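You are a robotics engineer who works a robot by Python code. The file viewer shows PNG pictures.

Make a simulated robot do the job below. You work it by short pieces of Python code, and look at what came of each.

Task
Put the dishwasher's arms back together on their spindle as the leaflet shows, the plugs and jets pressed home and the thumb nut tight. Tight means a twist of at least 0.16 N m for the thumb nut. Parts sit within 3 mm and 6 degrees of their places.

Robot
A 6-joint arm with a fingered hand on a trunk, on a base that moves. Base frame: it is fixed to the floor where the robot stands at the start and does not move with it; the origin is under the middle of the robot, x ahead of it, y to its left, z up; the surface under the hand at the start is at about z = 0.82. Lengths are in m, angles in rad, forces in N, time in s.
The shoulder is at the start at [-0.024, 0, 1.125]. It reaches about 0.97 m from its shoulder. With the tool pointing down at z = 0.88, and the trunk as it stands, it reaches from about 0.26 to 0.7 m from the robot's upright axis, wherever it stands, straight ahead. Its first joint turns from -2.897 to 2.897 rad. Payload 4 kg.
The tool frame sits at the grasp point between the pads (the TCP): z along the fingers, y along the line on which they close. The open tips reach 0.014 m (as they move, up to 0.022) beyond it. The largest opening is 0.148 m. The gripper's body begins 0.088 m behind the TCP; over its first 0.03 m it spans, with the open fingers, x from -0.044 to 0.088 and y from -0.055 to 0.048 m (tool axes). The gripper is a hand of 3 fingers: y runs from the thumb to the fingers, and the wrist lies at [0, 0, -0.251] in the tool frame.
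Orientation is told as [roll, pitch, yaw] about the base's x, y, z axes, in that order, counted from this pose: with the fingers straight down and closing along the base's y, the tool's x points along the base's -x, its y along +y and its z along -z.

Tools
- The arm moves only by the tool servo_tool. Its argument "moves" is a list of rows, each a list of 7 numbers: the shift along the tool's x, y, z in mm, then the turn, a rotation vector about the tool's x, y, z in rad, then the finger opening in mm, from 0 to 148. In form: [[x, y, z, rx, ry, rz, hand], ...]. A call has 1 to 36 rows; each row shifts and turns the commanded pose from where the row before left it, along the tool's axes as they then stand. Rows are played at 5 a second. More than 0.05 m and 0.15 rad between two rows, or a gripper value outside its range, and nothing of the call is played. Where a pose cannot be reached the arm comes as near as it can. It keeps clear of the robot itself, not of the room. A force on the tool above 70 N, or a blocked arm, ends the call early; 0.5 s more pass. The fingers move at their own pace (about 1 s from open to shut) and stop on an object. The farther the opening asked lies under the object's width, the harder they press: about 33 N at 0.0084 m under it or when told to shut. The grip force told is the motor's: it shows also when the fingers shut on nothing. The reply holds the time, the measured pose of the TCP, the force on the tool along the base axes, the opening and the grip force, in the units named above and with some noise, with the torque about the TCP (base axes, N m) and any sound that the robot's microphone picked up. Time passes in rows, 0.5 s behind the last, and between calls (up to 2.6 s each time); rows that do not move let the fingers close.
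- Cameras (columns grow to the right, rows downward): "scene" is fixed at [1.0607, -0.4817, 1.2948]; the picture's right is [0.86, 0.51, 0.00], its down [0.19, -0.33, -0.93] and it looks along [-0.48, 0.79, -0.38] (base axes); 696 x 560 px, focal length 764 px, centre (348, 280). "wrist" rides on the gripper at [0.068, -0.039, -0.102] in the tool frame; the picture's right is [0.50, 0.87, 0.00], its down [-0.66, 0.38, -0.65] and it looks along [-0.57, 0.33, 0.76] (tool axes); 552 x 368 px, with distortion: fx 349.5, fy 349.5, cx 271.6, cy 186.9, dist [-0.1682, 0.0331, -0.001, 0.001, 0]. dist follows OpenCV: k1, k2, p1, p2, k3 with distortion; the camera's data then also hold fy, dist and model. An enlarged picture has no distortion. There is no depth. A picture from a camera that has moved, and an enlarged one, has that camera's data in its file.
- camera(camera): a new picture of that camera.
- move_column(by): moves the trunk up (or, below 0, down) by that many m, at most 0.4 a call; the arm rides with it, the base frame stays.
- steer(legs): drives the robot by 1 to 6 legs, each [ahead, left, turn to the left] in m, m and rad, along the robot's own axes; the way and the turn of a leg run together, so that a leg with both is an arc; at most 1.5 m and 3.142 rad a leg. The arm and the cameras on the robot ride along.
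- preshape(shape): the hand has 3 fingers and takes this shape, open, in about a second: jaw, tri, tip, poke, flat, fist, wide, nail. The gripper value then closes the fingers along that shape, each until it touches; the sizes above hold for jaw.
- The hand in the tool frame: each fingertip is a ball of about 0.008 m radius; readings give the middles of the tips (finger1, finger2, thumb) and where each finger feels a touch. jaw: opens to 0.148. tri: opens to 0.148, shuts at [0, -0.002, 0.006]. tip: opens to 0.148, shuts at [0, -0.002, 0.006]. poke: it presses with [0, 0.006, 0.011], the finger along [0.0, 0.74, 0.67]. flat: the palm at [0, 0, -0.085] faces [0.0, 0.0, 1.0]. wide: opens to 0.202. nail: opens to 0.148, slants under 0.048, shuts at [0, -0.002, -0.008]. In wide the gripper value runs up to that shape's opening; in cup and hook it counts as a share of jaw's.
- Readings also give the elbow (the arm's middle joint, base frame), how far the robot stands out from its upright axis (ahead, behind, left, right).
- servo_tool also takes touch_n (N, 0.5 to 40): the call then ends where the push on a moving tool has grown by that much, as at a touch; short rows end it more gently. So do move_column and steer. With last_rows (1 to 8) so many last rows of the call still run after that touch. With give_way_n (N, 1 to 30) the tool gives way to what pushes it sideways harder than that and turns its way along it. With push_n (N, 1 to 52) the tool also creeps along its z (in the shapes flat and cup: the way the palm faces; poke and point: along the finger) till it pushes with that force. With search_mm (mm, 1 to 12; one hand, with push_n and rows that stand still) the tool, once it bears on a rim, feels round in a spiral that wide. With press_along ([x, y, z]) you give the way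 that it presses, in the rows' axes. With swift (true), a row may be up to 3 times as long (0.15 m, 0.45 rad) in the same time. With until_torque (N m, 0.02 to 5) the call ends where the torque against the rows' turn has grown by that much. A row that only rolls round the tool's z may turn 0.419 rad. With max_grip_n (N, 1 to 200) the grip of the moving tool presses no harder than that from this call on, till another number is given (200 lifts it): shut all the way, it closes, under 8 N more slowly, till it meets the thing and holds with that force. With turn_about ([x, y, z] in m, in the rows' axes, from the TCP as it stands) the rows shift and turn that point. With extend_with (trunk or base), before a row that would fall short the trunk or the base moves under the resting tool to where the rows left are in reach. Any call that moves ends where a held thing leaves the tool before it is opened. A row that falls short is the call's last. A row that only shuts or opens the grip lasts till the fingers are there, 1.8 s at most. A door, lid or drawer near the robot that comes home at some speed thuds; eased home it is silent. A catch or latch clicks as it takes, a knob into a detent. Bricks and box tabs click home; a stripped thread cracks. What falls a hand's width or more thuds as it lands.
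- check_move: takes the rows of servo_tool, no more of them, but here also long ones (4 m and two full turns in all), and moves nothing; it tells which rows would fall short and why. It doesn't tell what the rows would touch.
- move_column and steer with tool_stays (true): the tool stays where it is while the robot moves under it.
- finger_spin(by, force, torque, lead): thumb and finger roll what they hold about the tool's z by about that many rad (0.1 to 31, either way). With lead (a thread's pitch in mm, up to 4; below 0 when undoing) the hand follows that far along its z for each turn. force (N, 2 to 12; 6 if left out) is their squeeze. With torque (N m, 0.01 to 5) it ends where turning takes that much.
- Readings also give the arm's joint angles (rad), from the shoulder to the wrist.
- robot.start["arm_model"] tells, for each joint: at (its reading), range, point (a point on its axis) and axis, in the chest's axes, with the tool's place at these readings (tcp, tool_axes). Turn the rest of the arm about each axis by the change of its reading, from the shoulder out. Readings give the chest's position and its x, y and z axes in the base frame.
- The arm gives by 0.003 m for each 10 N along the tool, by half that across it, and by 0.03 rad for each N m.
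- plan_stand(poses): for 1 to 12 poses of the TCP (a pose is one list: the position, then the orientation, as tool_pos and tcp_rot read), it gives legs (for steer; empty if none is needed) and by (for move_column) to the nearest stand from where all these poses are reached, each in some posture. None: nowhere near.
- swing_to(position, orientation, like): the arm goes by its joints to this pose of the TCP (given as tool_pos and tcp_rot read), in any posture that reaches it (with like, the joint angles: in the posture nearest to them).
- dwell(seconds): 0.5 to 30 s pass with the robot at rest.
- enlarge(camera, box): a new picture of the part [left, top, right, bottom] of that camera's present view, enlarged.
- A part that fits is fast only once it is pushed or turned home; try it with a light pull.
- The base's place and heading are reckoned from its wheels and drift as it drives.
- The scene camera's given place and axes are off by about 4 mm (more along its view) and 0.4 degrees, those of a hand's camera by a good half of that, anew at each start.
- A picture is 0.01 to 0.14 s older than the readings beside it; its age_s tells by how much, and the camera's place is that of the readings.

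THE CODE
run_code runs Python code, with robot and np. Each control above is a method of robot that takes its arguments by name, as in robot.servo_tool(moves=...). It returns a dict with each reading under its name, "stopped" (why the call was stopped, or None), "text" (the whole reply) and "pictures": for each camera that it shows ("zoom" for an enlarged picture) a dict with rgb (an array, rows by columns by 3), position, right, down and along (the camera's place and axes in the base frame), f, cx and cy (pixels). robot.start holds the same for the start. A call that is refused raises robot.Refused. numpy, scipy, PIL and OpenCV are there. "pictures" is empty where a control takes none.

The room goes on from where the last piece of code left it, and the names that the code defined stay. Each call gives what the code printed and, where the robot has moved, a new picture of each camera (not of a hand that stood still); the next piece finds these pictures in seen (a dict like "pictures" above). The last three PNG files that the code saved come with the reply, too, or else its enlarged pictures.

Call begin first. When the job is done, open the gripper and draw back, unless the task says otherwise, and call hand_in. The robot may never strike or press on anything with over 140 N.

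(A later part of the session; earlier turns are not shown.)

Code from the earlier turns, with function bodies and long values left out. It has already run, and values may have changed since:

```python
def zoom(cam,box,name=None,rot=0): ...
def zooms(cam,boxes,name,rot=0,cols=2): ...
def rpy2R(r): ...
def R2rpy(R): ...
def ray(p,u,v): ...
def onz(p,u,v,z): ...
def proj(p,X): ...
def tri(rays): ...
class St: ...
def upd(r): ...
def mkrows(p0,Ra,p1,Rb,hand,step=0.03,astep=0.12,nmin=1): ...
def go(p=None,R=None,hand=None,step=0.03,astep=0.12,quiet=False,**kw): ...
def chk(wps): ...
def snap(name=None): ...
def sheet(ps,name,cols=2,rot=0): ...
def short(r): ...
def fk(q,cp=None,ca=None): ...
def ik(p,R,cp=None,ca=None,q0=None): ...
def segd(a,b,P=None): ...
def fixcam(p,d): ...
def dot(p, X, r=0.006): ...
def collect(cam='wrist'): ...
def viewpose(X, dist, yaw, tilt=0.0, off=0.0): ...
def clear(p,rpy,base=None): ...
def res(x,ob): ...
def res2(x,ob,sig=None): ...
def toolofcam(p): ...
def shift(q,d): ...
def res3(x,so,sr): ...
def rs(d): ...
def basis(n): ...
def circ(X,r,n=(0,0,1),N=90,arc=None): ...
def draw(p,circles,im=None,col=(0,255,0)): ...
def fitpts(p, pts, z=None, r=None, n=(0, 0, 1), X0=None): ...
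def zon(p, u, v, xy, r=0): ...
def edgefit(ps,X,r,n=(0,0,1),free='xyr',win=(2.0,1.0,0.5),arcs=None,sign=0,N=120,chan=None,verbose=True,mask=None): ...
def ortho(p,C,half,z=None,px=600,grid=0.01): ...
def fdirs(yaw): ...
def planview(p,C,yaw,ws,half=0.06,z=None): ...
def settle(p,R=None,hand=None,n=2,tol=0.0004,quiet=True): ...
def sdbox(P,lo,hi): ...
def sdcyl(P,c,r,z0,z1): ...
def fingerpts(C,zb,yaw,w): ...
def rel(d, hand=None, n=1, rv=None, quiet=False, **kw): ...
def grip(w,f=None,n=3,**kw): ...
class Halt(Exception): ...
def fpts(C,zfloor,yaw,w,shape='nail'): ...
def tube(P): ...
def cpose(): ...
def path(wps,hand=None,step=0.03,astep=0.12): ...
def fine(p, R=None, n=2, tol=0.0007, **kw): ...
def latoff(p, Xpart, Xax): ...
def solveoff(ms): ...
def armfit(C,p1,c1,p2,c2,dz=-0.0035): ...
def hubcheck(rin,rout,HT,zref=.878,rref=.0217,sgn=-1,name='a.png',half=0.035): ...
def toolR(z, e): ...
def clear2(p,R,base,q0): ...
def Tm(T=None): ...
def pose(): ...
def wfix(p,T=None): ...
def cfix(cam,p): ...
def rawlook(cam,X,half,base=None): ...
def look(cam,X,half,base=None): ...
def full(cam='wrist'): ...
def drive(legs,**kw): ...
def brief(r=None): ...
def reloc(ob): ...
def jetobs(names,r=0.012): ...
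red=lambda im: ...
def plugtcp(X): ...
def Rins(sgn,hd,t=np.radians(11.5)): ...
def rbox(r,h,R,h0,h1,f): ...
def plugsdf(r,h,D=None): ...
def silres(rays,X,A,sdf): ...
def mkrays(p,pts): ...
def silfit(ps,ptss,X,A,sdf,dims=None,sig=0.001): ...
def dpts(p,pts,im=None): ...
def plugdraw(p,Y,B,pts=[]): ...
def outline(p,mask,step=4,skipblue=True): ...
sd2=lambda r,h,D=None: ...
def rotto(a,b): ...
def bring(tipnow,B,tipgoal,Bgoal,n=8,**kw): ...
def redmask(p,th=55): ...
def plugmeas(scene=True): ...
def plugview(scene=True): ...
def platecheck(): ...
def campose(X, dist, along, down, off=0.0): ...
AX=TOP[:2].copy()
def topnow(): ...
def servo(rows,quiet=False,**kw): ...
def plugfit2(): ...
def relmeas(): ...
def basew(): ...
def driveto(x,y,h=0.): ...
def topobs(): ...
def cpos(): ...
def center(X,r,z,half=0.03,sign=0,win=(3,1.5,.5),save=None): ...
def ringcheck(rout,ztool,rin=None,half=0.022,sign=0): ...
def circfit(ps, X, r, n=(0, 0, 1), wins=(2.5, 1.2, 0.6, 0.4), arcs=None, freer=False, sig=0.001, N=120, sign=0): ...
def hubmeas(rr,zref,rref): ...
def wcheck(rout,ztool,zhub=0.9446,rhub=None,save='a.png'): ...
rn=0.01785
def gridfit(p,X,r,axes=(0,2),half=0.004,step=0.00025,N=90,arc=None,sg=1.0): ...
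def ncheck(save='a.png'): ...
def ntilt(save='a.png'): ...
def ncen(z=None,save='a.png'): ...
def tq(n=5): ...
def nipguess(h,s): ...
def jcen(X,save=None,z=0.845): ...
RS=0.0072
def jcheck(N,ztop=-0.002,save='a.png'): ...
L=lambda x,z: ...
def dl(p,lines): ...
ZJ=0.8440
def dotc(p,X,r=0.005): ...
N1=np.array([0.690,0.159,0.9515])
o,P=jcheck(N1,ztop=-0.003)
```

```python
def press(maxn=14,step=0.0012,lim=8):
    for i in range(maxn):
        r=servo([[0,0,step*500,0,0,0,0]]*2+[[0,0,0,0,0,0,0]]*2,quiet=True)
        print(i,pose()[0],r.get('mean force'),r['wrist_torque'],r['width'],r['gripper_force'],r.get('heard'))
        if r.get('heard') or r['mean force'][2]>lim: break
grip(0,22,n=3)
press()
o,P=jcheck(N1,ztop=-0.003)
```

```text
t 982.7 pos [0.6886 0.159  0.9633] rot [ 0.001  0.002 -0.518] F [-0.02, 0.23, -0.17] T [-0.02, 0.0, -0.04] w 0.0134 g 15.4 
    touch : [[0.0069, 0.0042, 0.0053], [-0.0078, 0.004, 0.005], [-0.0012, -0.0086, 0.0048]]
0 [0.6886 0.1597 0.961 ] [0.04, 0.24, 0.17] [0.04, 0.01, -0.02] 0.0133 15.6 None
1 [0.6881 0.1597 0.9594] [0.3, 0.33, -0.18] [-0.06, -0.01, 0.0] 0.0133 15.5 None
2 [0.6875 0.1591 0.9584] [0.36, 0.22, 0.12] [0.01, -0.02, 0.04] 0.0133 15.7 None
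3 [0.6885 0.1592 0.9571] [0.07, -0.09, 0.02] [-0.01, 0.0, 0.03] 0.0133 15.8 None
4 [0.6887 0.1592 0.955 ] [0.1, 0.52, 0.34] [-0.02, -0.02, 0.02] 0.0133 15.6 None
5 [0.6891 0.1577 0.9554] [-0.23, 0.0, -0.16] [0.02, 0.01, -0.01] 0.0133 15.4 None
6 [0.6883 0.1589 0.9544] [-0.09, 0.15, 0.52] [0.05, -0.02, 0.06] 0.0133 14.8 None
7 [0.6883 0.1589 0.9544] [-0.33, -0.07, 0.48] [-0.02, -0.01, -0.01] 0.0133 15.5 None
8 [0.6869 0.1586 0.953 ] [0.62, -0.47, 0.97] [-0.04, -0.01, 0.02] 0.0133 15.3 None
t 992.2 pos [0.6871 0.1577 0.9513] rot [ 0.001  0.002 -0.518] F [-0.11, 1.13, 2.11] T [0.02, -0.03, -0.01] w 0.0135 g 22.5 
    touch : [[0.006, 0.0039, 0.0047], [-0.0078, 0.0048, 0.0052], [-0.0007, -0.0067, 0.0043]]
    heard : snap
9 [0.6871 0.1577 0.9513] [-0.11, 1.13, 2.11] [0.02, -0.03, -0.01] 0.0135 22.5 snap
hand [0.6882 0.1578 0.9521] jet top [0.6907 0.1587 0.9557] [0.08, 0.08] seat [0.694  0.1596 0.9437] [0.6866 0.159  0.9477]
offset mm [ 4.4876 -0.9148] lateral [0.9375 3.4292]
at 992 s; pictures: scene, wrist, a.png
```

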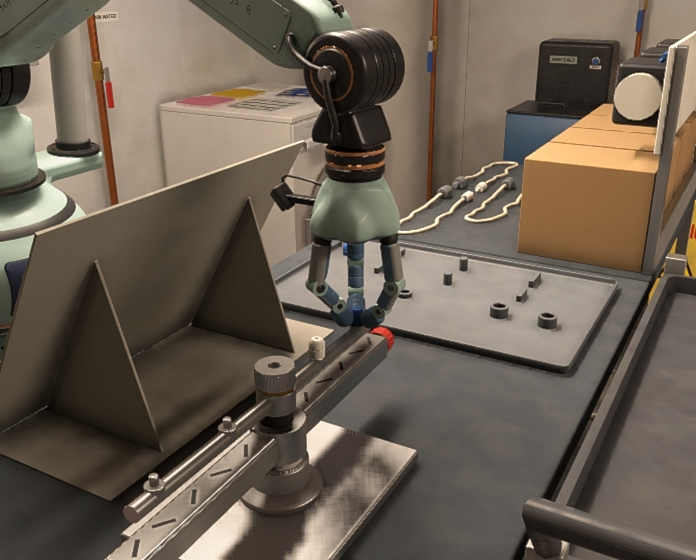

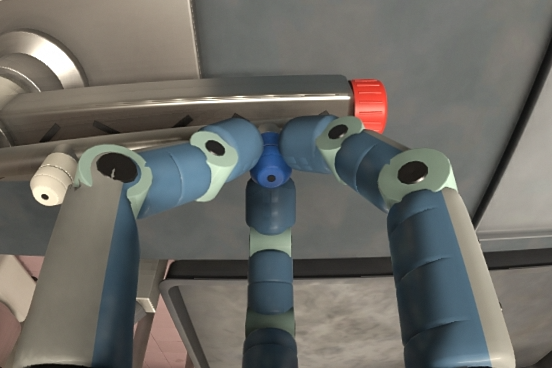

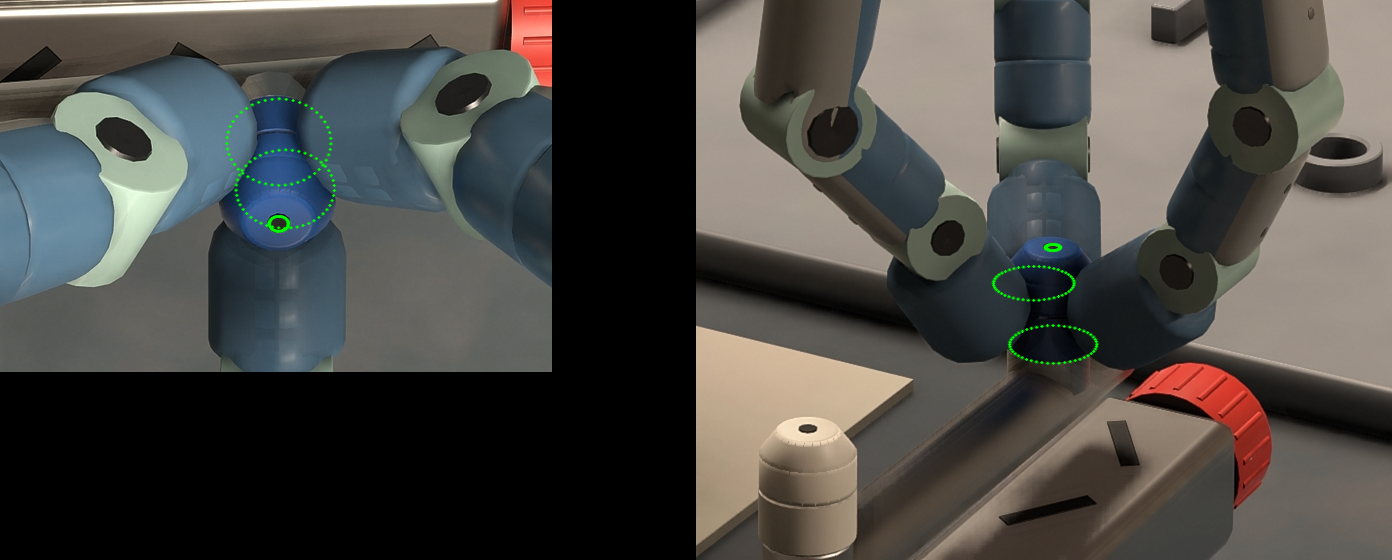

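```python
F4=nipguess(0.064,-0.165)
s0=look('scene',F4,0.02)
rel([0,0,0.013],n=8,touch_n=3)
s1=look('scene',F4,0.02);s2=look('scene',N1+[0,0,.01],0.018)
rel([0.006,0.0005,-0.005],n=5,touch_n=3)
grip(26,n=4)
rel([0,0,0.035],n=4)
s3=look('scene',N1+[0.006,0,0],0.014)
sheet([draw(s0,[(F4-[0,0,.008],RS)]),draw(s1,[(F4-[0,0,.008],RS)]),s2,s3],'a.png',2)
```

```text
t 994.1 pos [0.6888 0.1589 0.9626] rot [ 0.003  0.002 -0.518] F [0.3, -1.2, -0.6] T [0.03, 0.01, -0.02] w 0.0136 g 21.9 
    touch : [[0.0053, 0.004, 0.0046], [-0.0081, 0.0044, 0.0053], [-0.001, -0.0072, 0.0046]]
t 995.6 pos [0.6951 0.1585 0.9583] rot [ 0.001  0.002 -0.518] F [0.1, 0.9, -0.6] T [0.04, -0.02, -0.01] w 0.0135 g 21.9 
    touch : [[0.0055, 0.0039, 0.0052], [-0.0081, 0.005, 0.0056], [-0.0007, -0.0074, 0.0051]]
t 997.2 pos [0.6951 0.1584 0.9584] rot [ 0.001  0.002 -0.518] F [0.04, -0.01, 0.09] T [-0.01, 0.0, 0.01] w 0.0268 g 0.1 
t 998.5 pos [0.6952 0.1589 0.9936] rot [ 0.001  0.002 -0.518] F [1.2, 1.1, 0.4] T [-0.04, -0.01, -0.01] w 0.0268 g 0.1
at 998 s; pictures: scene, wrist, a.png
```

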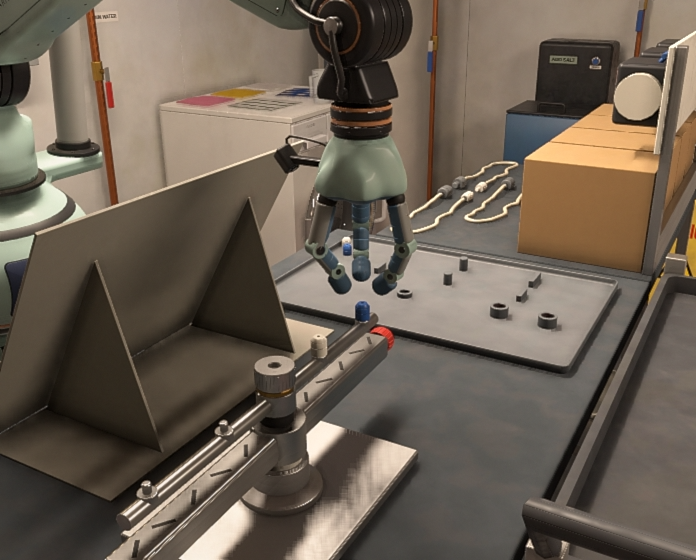

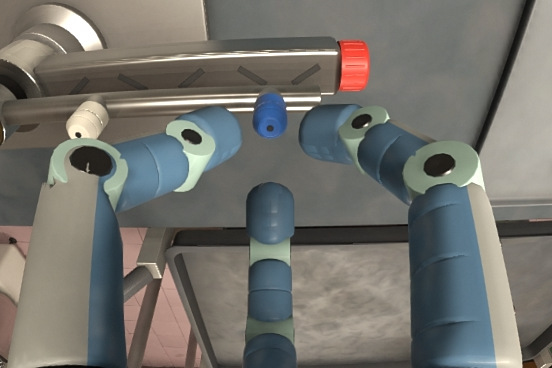

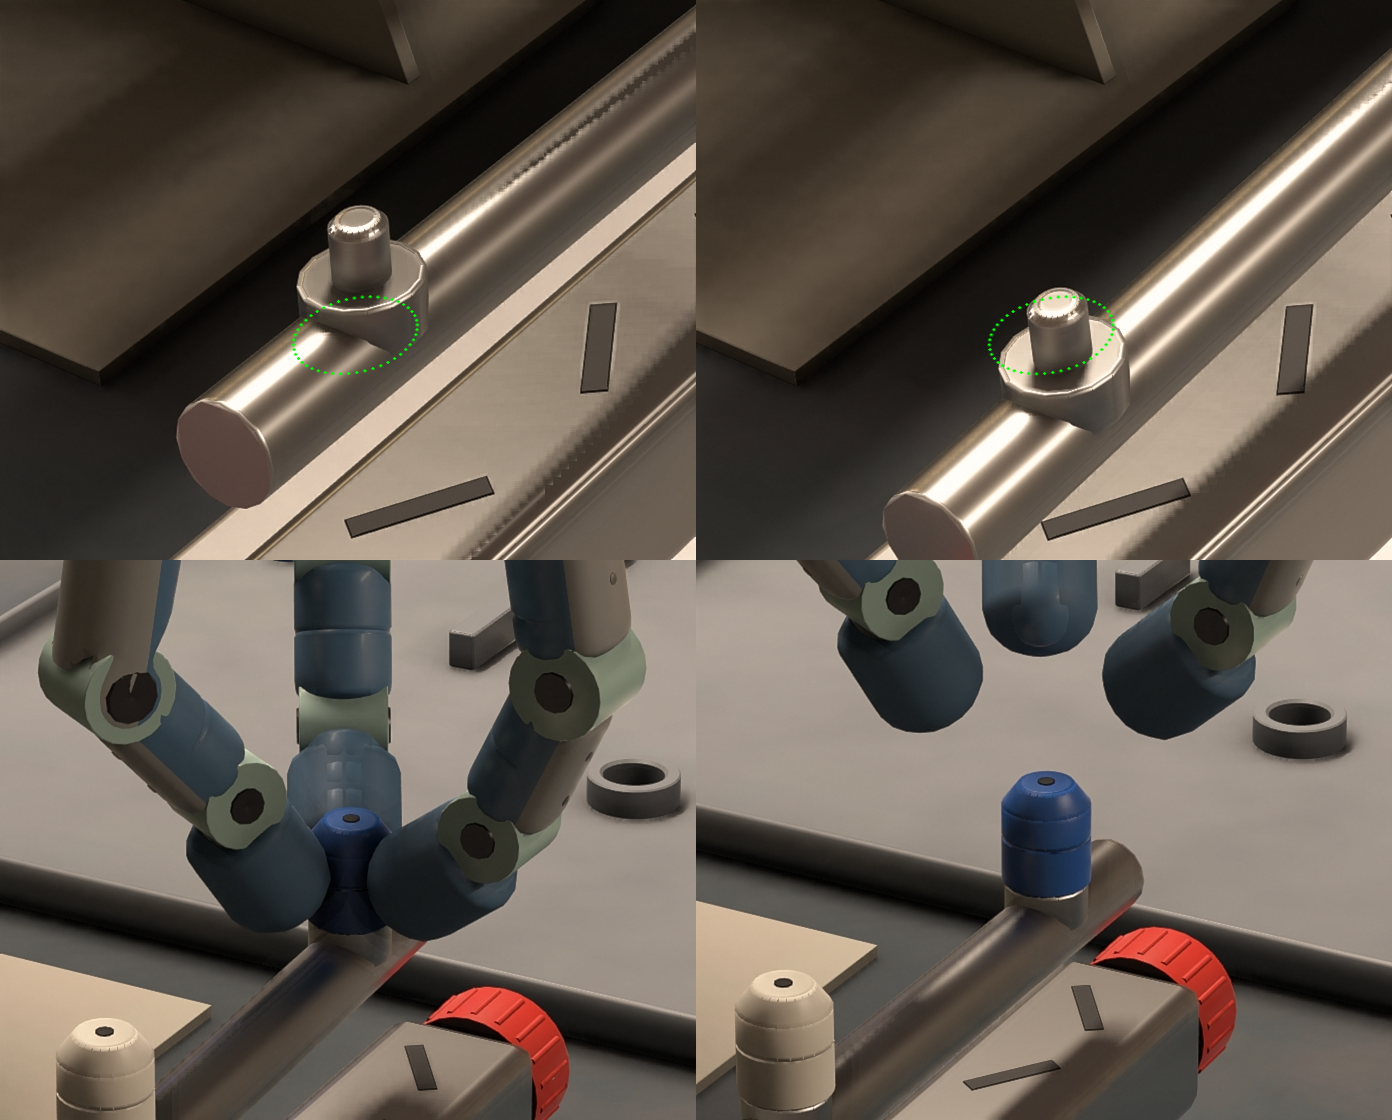

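```python
servo(path([([0.70,0.30,1.0],[0,0,-0.52]),([0.68,0.44,0.99],[0,0,-0.3]),([0.55,0.56,0.96],[0,0,0.3]),([0.4188,0.594,0.93],[0,0,0.87]),([0.4188,0.594,0.885],[0,0,0.87])],23,0.04,0.14))
Y,o=jcen([0.4188,0.5935,ZJ],z=ZJ)
Yw,_=jcen([0.4003,0.6225,ZJ],z=ZJ)
a=look('wrist',Y-[0.01,-0.01,0.01],0.04);b=look('scene',Y-[0,0,.01],0.03)
L=lambda x,z:np.array([[x,y,z] for y in np.linspace(Y[1]-0.05,Y[1]+0.05,30)])
ls=[(L(0.39,0.8245),(255,0,0)),(L(0.39,0.835),(0,255,0)),(L(0.385,0.835),(255,255,0))]
sheet([dl(a,ls),dl(b,ls)],'a.png',2)
```

```text
t 1002.9 pos [0.4213 0.5938 0.884 ] rot [-0.004  0.     0.871] F [-0.2, -0.3, 0.3] T [-0.01, -0.01, 0.05] w 0.0231 g 0.1 
jet [0.4186 0.5936 0.844 ] hand [0.4214 0.5941 0.8844] off [ -2.76  -0.43 -40.36]
jet [0.4009 0.6246 0.844 ] hand [0.4214 0.5941 0.8844] off [-20.48  30.55 -40.36]
at 1003 s; pictures: scene, wrist, a.png
```

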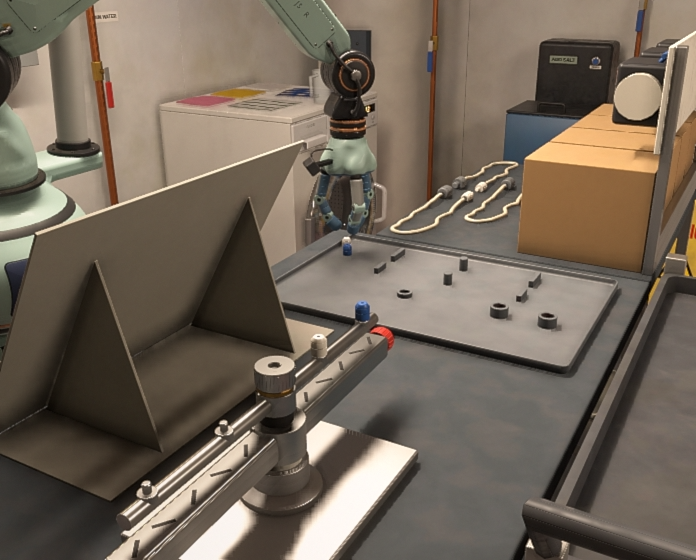

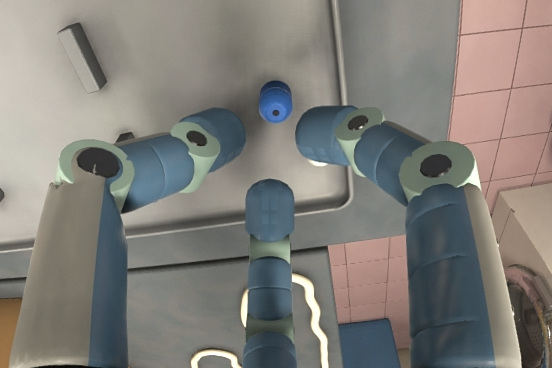

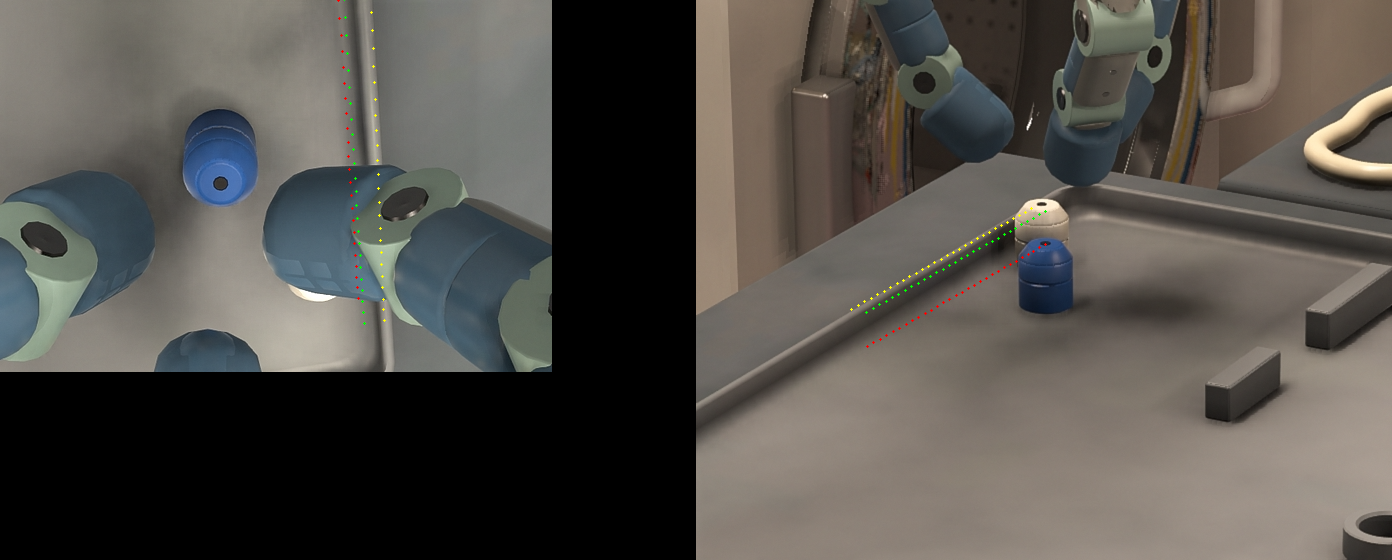

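```python
rel([o[0],o[1],-0.022],n=4)
Y,o=jcen(Y,z=ZJ)
rel([o[0]*.8,o[1]*.8,-0.009],n=3,touch_n=1.5)
Y,o=jcen(Y,z=ZJ)
rel([o[0]*.7,o[1]*.7,0.8415-(Y-o)[2]],n=10,touch_n=1.5)
Y,o=jcen(Y,'a.png',z=ZJ)
```

```text
t 1004.0 pos [0.4171 0.5952 0.8626] rot [-0.004  0.     0.871] F [0.5, 0.1, -0.7] T [0.01, 0.01, -0.01] w 0.0231 g 0.0 
jet [0.4181 0.5935 0.844 ] hand [0.4183 0.5931 0.8625] off [ -0.22   0.4  -18.51]
t 1005.1 pos [0.418  0.5947 0.8521] rot [-0.004  0.     0.871] F [-0.3, -0.1, 0.0] T [-0.01, -0.01, -0.02] w 0.0231 g 0.1 
jet [0.4184 0.5928 0.844 ] hand [0.4176 0.5932 0.8533] off [ 0.82 -0.36 -9.29]
t 1007.4 pos [0.4177 0.5943 0.8394] rot [-0.004  0.     0.871] F [-0.1, 0.7, -0.3] T [-0.01, -0.03, 0.02] w 0.0231 g 0.1 
jet [0.4183 0.5929 0.844 ] hand [0.4178 0.5922 0.8404] off [0.44 0.71 3.58]
at 1007 s; pictures: scene, wrist, a.png
```

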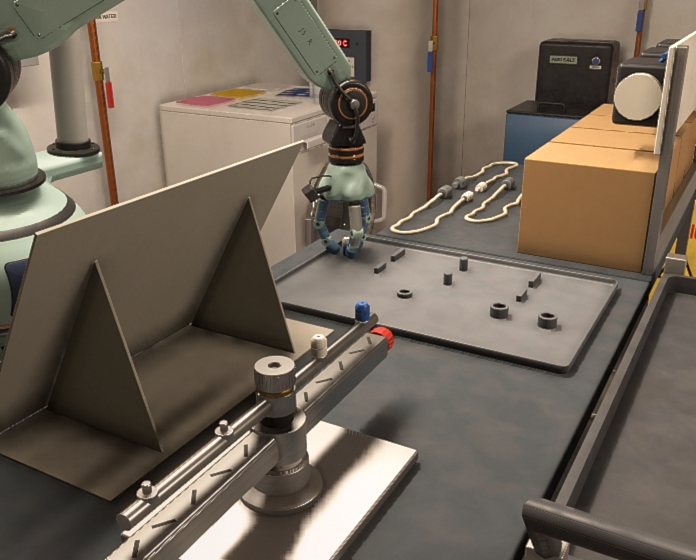

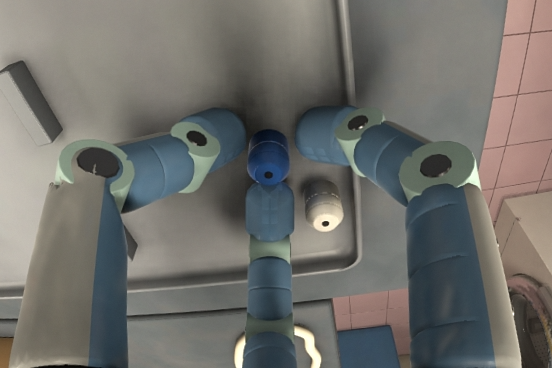

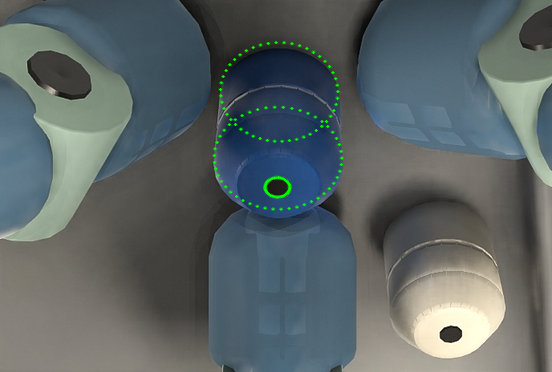

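```python
rel([0,0,0.0008],n=1)
grip(0,4,n=6)
grip(0,12,n=3)
rel([0.002,0,0.03],n=5)
upd(robot.dwell(seconds=1));brief()
tp,tR=cpos();a=look('wrist',tp-[0,0,.005],0.02)
servo(path([([0.44,0.59,0.93],[0,0,0.87]),([0.55,0.56,0.96],[0,0,0.3]),([0.68,0.44,0.99],[0,0,-0.3]),([0.70,0.30,1.01],[0,0,-0.52])],None,0.03,0.12))
N4=nipguess(0.026,-0.165);N3=nipguess(0.026,-0.075)
clear([N4[0],N4[1],0.955],[0,0,-0.52],base=(0.03,-0.01));clear([N3[0],N3[1],0.955],[0,0,-0.52],base=(0.03,-0.01))
driveto(0.03,-0.01,0)
c=look('wrist',pose()[0]-[0,0,.005],0.02)
sheet([a,c],'a.png',2)
```

```text
t 1007.9 pos [0.4172 0.5953 0.8402] rot [-0.004  0.     0.871] F [0.2, 0.4, -0.2] T [0.0, 0.0, 0.01] w 0.0231 g 0.0 
t 1009.9 pos [0.4171 0.5953 0.84  ] rot [-0.004  0.     0.871] F [0.01, 0.09, 0.32] T [-0.01, -0.01, 0.01] w 0.0134 g 4.0 
    touch : [[0.0077, 0.0049, 0.0064], [-0.0079, 0.0034, 0.0062], [-0.0013, -0.0073, 0.0055]]
t 1010.6 pos [0.4171 0.5953 0.84  ] rot [-0.004  0.     0.871] F [0.03, 0.06, 0.05] T [-0.04, 0.02, -0.01] w 0.0135 g 11.8 
    touch : [[0.0069, 0.0044, 0.0059], [-0.0074, 0.0034, 0.0052], [0.0005, -0.0078, 0.0051]]
t 1012.1 pos [0.4179 0.5957 0.8725] rot [-0.004 -0.002  0.871] F [-0.5, 0.4, -0.3] T [0.01, -0.02, 0.04] w 0.0134 g 11.5 
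    touch : [[0.0078, 0.0038, 0.0046], [-0.0072, 0.0045, 0.0052], [-0.0002, -0.0076, 0.0044]]
t 1013.1 pos [0.4177 0.5956 0.8723] rot [-0.004  0.     0.871] F [-0.08, -0.08, -0.07] T [0.01, 0.0, -0.01] w 0.0134 g 12.4 
    touch : [[0.0065, 0.0053, 0.0055], [-0.0069, 0.0039, 0.0052], [0.0003, -0.0068, 0.0056]]
t 1017.3 pos [0.7023 0.2984 1.0067] rot [ 0.002  0.001 -0.52 ] F [0.0, -0.2, 0.0] T [-0.01, 0.0, -0.01] w 0.0129 g 12.0 
    touch : [[0.0067, 0.0042, 0.0051], [-0.0074, 0.0043, 0.0056], [0.0002, -0.007, 0.0055]]
[ 0.7052 -0.1705  0.955 ] [ 0.    0.   -0.52] err 0.0000 q [ 0.23  1.12  0.    0.64  0.02  1.3  -1.29] forearm 0.155 hand 0.205 cam 0.140
[ 0.7029 -0.0805  0.955 ] [ 0.    0.   -0.52] err 0.0000 q [ 0.1   1.03  0.    0.83  0.01  1.2  -1.16] forearm 0.163 hand 0.185 cam 0.111
t 1019.7 pos [0.6945 0.0653 1.0052] rot [ 0.003  0.002 -0.531] F [0.1, 0.4, -1.2] T [0.0, -0.01, -0.04] w 0.0129 g 11.7 
    touch : [[0.0077, 0.0054, 0.0058], [-0.007, 0.0038, 0.0049], [-0.0008, -0.0068, 0.0046]]
base [0.0366, -0.0174, -0.02]
world base [ 0.0311 -0.02   -0.0113]
at 1020 s; pictures: scene, wrist, a.png
```

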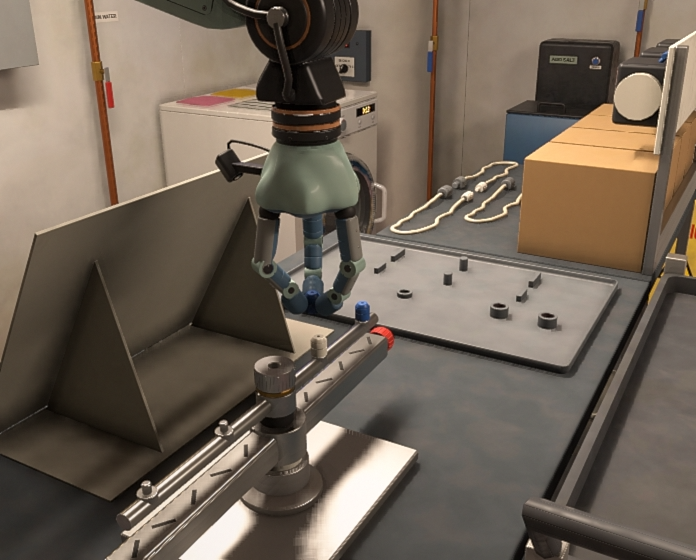

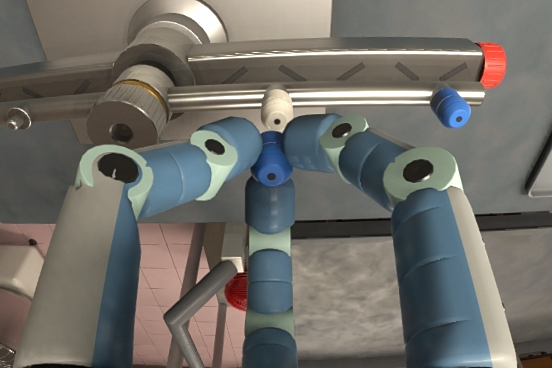

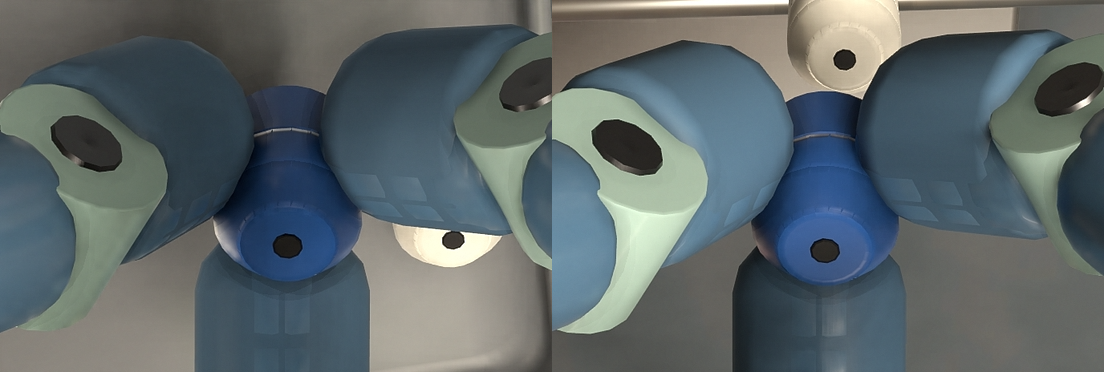

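```python
def nutreloc():
    NTOP=np.r_[AX,0.9673];pt=rawlook('wrist',NTOP,0.03);q=wfix(pt)
    Xt=gridfit(q,NTOP,rn,(0,1),0.008,0.0005);Xt=gridfit(q,Xt,rn,(0,1),0.001,0.0002)
    sheet([draw(q,[(Xt,rn)])],'top.png',1);print('nut seen at',Xt);reloc([(pt,NTOP,proj(q,Xt))])
go([0.715,-0.005,1.03],[0,0,-0.52])
nutreloc()
servo(path([([N4[0],N4[1],1.01],[0,0,-0.52]),([N4[0],N4[1],0.983],[0,0,-0.52])],None,0.03,0.12))
o,P=jcheck(N4,ztop=-0.003)
```

```text
t 1020.8 pos [ 0.7149 -0.0038  1.0313] rot [ 0.003 -0.001 -0.522] F [0.4, 0.0, 0.3] T [-0.01, 0.0, 0.0] w 0.0129 g 11.9 
    touch : [[0.0066, 0.0055, 0.0049], [-0.0072, 0.0038, 0.005], [-0.0016, -0.0075, 0.0047]]
nut seen at [ 0.7014 -0.0065  0.9673]
T [-8.725   3.3053  8.6693] res [-0.  0.  0.]
t 1022.6 pos [ 0.7041 -0.171   0.9826] rot [-0.008 -0.001 -0.523] F [0.1, 0.1, 0.4] T [-0.01, -0.01, 0.0] w 0.0129 g 11.9 
    touch : [[0.0075, 0.0047, 0.0049], [-0.0071, 0.0049, 0.0052], [-0.0009, -0.0062, 0.0044]]
hand [ 0.7042 -0.1708  0.9831] jet top [ 0.706  -0.1699  0.9864] [0.07, 0.07] seat [ 0.7054 -0.1709  0.9437] [ 0.7058 -0.1705  0.9437]
offset mm [-0.4919  1.0258] lateral [-1.0205  0.444 ]
at 1023 s; pictures: scene, wrist, top.png, a.png
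```

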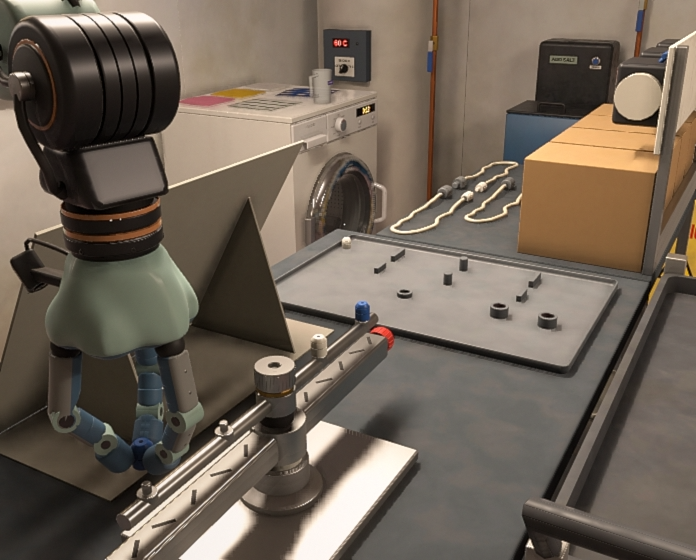

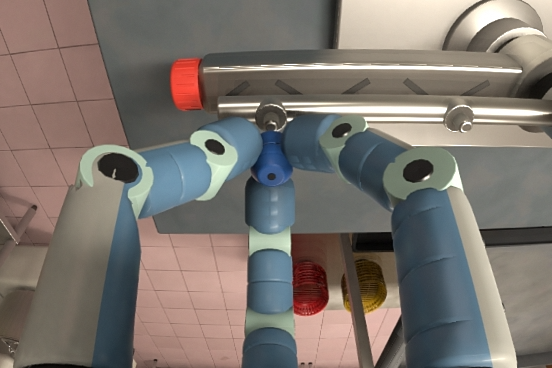

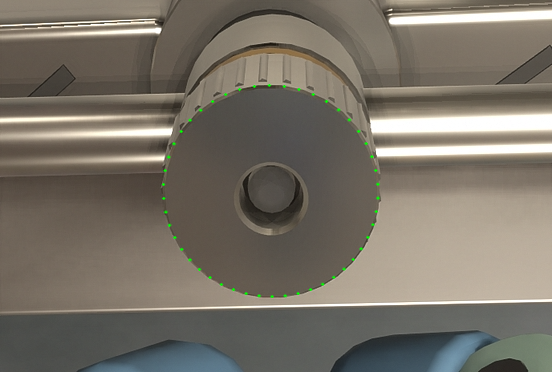

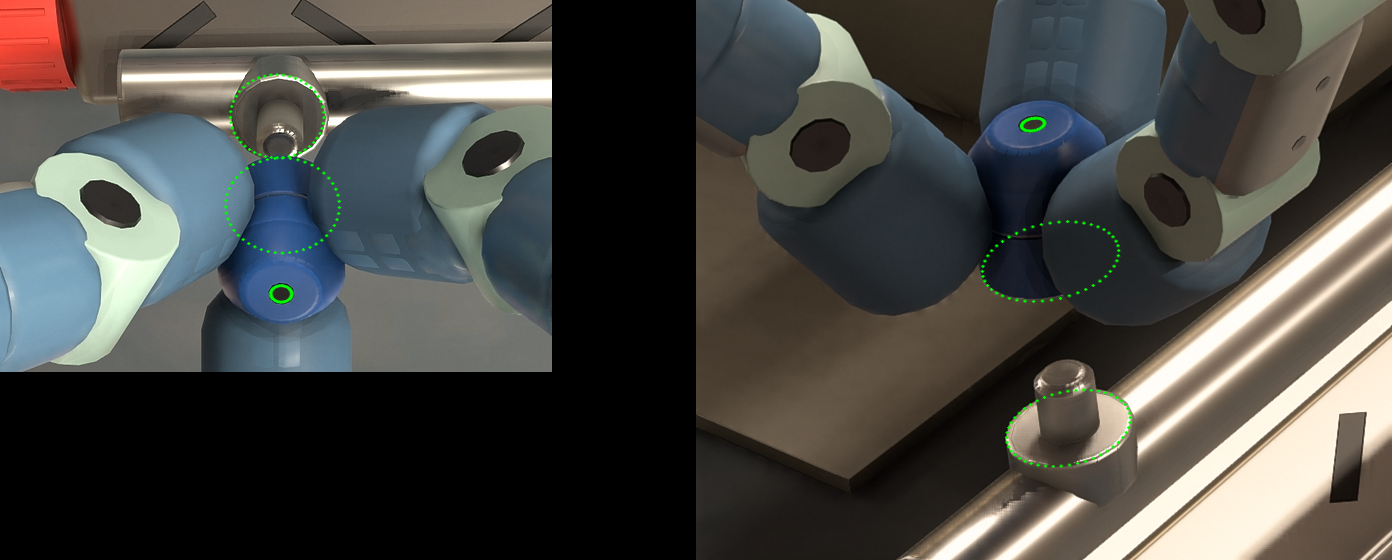

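```python
N4=np.array([0.7056,-0.1706,0.9515])
rel([-o[0],-o[1],0.9755-P[2]],n=4,touch_n=1.5)
o,P=jcheck(N4,ztop=-0.003)
for i in range(3):
    if np.linalg.norm(o)<0.0007: break
    rel([-o[0]*.6,-o[1]*.6,0],n=2,quiet=True)
    o,P=jcheck(N4,ztop=-0.003)
```

```text
t 1023.7 pos [ 0.7056 -0.1702  0.9715] rot [-0.008 -0.002 -0.521] F [-0.3, 0.0, 0.6] T [0.02, -0.03, -0.02] w 0.0129 g 11.8 
    touch : [[0.0075, 0.005, 0.0051], [-0.0073, 0.0039, 0.0049], [-0.0017, -0.0071, 0.0046]]
hand [ 0.7055 -0.172   0.9713] jet top [ 0.7072 -0.1708  0.9752] [0.4, 0.4] seat [ 0.7066 -0.1716  0.9437] [ 0.706  -0.1706  0.9437]
offset mm [0.9578 0.4644] lateral [-0.4754  0.9823]
hand [ 0.7041 -0.1742  0.9711] jet top [ 0.7061 -0.1723  0.9748] [0.91, 0.91] seat [ 0.7046 -0.1728  0.9437] [ 0.7058 -0.1706  0.9437]
offset mm [-0.0805 -0.289 ] lateral [ 0.2899 -0.2703]
at 1025 s; pictures: scene, wrist, a.png
```

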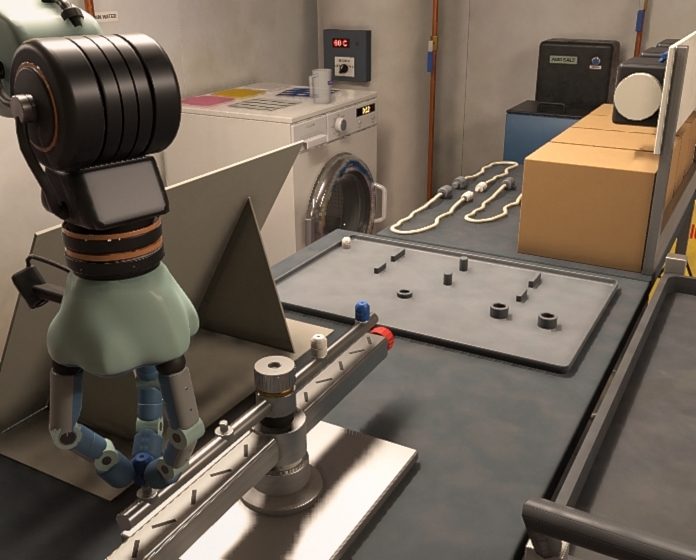

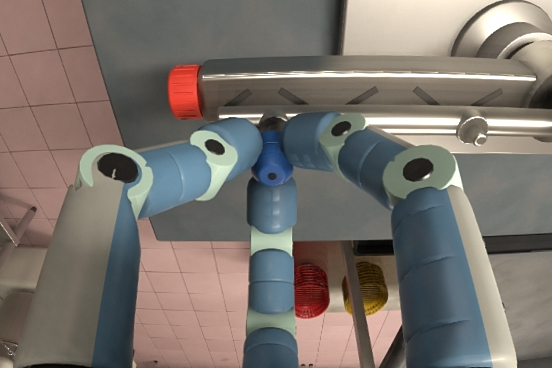

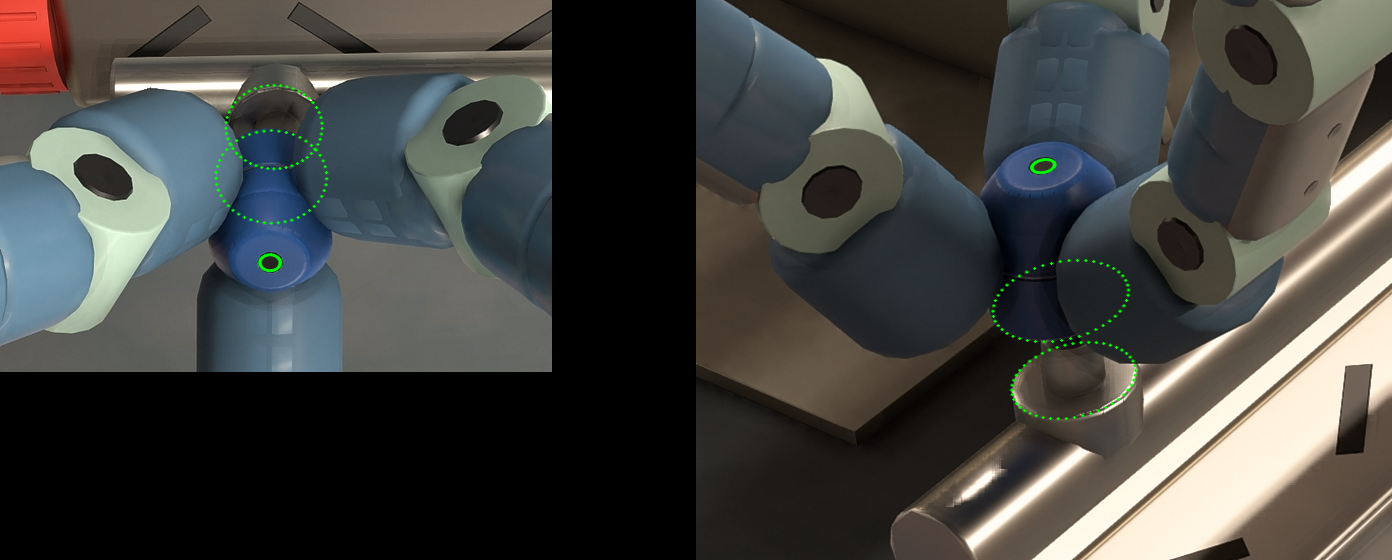

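```python
rel([0,0.0003,-0.0085],n=10,touch_n=3)
o,P=jcheck(N4,ztop=-0.003)
```

```text
t 1026.7 pos [ 0.706  -0.1731  0.966 ] rot [-0.008 -0.002 -0.521] F [0.5, 0.4, 0.5] T [0.04, 0.01, 0.04] w 0.0128 g 12.0 
    touch : [[0.0072, 0.0055, 0.0054], [-0.007, 0.0041, 0.0049], [-0.0001, -0.0073, 0.0051]]
hand [ 0.7052 -0.1739  0.9653] jet top [ 0.7065 -0.1724  0.9698] [0.81, 0.81] seat [ 0.7016 -0.1714  0.9437] [ 0.7058 -0.1706  0.9435]
offset mm [ 1.6392 -1.6694] lateral [ 1.6488 -0.1714]
at 1027 s; pictures: scene, wrist, a.png
```

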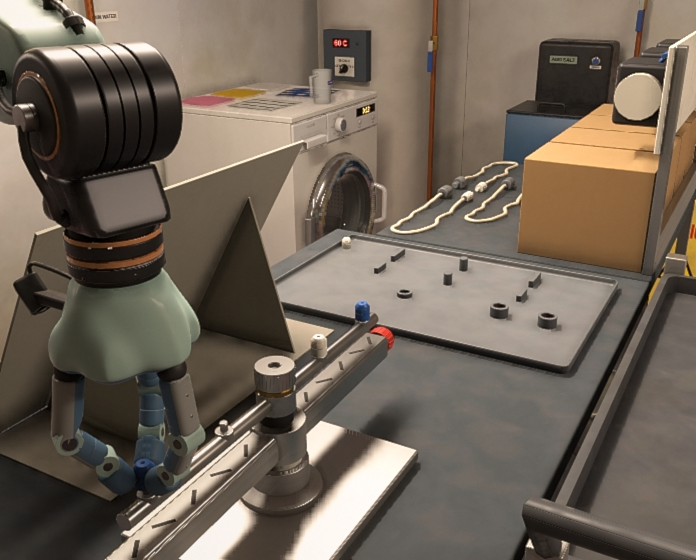

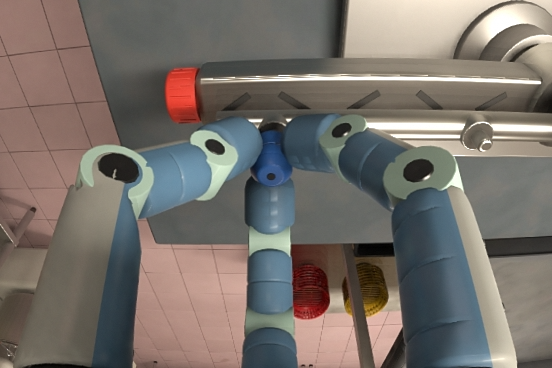

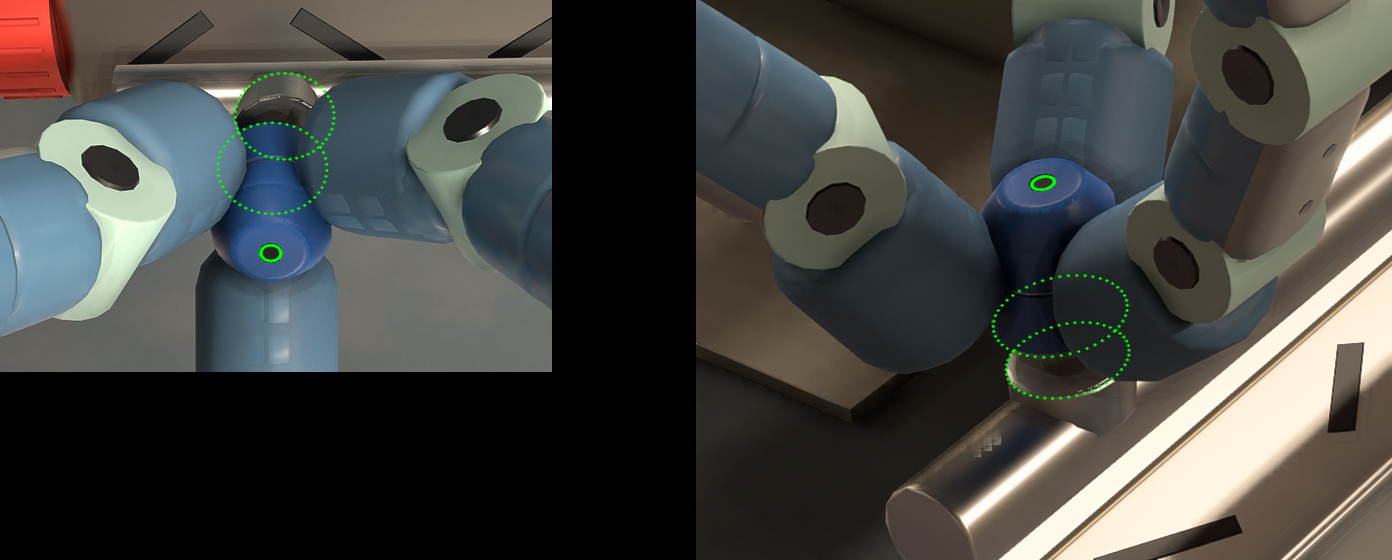

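```python
rel([-0.0002,0.0005,-0.004],n=6,touch_n=3)
o,P=jcheck(N4,ztop=-0.003)
```

```text
t 1028.2 pos [ 0.7032 -0.1722  0.9615] rot [-0.008 -0.002 -0.521] F [-0.4, -0.2, -0.1] T [0.0, 0.03, 0.03] w 0.0129 g 11.9 
    touch : [[0.007, 0.0054, 0.0048], [-0.0076, 0.0044, 0.0058], [-0.0009, -0.0076, 0.0046]]
hand [ 0.7049 -0.1726  0.961 ] jet top [ 0.706  -0.1717  0.9653] [0.19, 0.19] seat [ 0.7058 -0.1716  0.9437] [ 0.705  -0.1706  0.9431]
offset mm [ 0.3102 -0.3007] lateral [ 0.2964 -0.0213]
at 1028 s; pictures: scene, wrist, a.png
```

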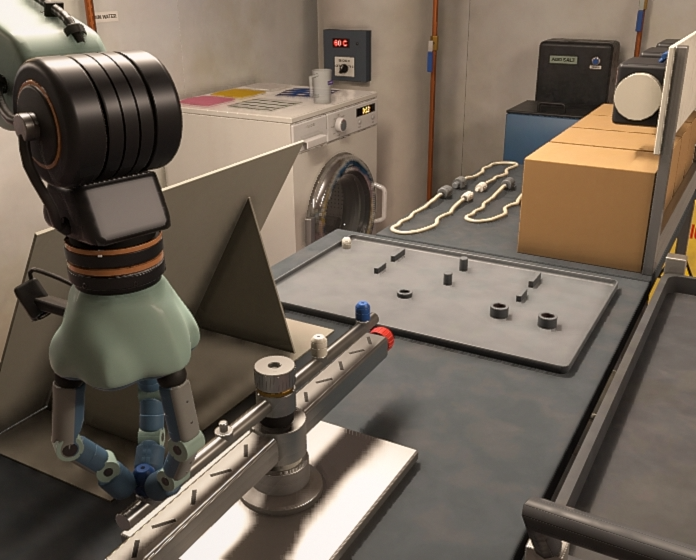

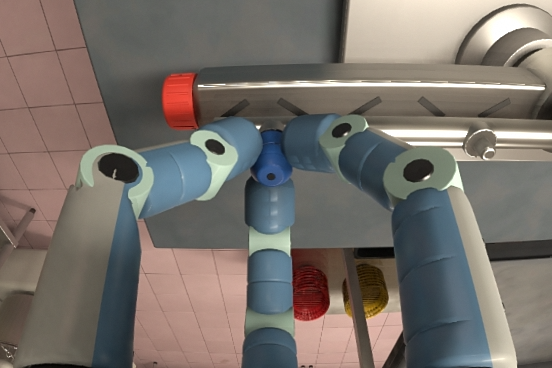

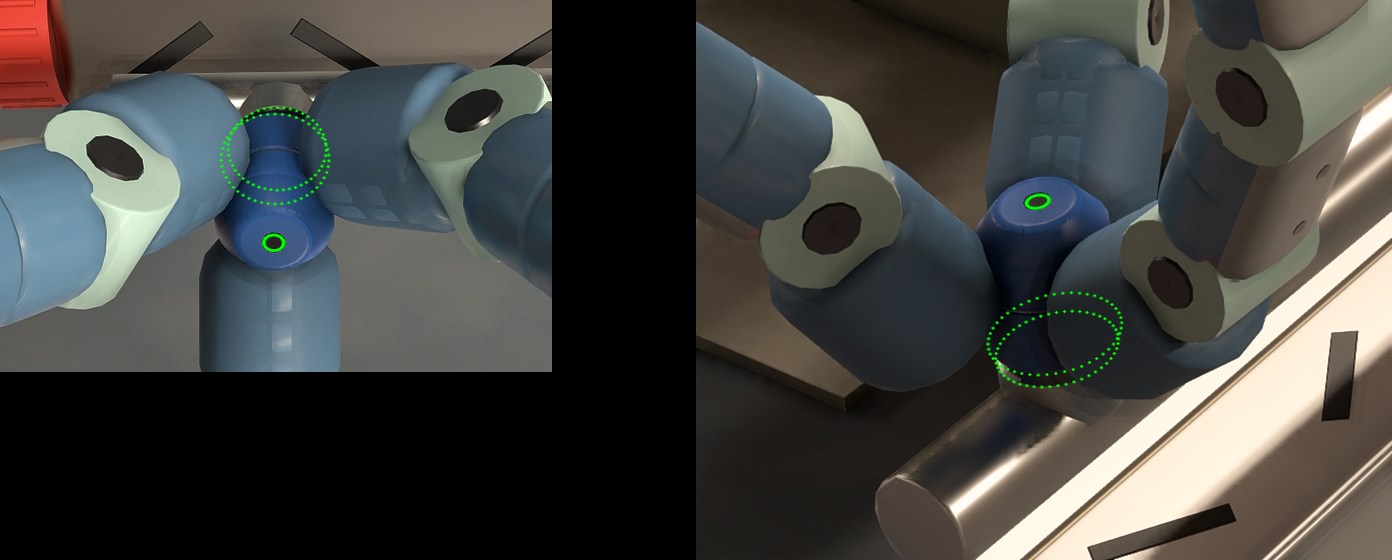

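```python
grip(0,22,n=3)
press()
F1=nipguess(0.026,0.165)+[0,0,0.011]
s0=look('scene',F1,0.02);s2=look('scene',N4,0.018)
sheet([draw(s0,[(F1,.0047)]),s2],'a.png',2)
```

```text
t 1028.8 pos [ 0.7034 -0.1722  0.9615] rot [-0.008 -0.002 -0.521] F [-0.18, 0.38, -0.12] T [0.01, 0.04, -0.03] w 0.0129 g 22.2 
    touch : [[0.007, 0.0054, 0.0048], [-0.0064, 0.0048, 0.0047], [0.0005, -0.0066, 0.0052]]
0 [ 0.7042 -0.1718  0.9603] [0.19, 0.23, 0.01] [0.03, 0.03, -0.02] 0.0129 21.8 None
1 [ 0.7053 -0.1716  0.9565] [-0.07, 0.02, 0.37] [0.03, 0.0, -0.02] 0.0129 21.9 None
2 [ 0.7042 -0.1716  0.9572] [0.23, 0.04, 0.08] [0.03, 0.03, -0.01] 0.0129 22.0 None
3 [ 0.7047 -0.1711  0.9565] [0.18, 0.03, -0.03] [0.0, 0.02, 0.02] 0.0129 22.0 None
4 [ 0.7046 -0.1724  0.9546] [0.27, -0.46, 0.44] [0.01, -0.02, 0.0] 0.0129 21.9 None
5 [ 0.7053 -0.1723  0.9535] [0.21, -0.65, 0.07] [0.01, 0.01, 0.02] 0.0129 22.1 None
6 [ 0.7049 -0.1717  0.9527] [0.04, -0.18, 0.75] [-0.02, 0.0, 0.02] 0.0129 21.7 None
7 [ 0.7042 -0.1715  0.9521] [0.16, -2.0, 1.8] [-0.02, 0.02, -0.04] 0.0129 22.0 None
t 1039.4 pos [ 0.7036 -0.1725  0.9512] rot [-0.008 -0.002 -0.521] F [0.32, -1.76, 3.17] T [0.0, 0.0, 0.0] w 0.0131 g 22.1 
    touch : [[0.0069, 0.0054, 0.0049], [-0.0074, 0.0033, 0.0045], [-0.0005, -0.0083, 0.005]]
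    heard : snap
8 [ 0.7036 -0.1725  0.9512] [0.32, -1.76, 3.17] [0.0, 0.0, 0.0] 0.0131 22.1 snap
at 1039 s; pictures: scene, wrist, a.png
```

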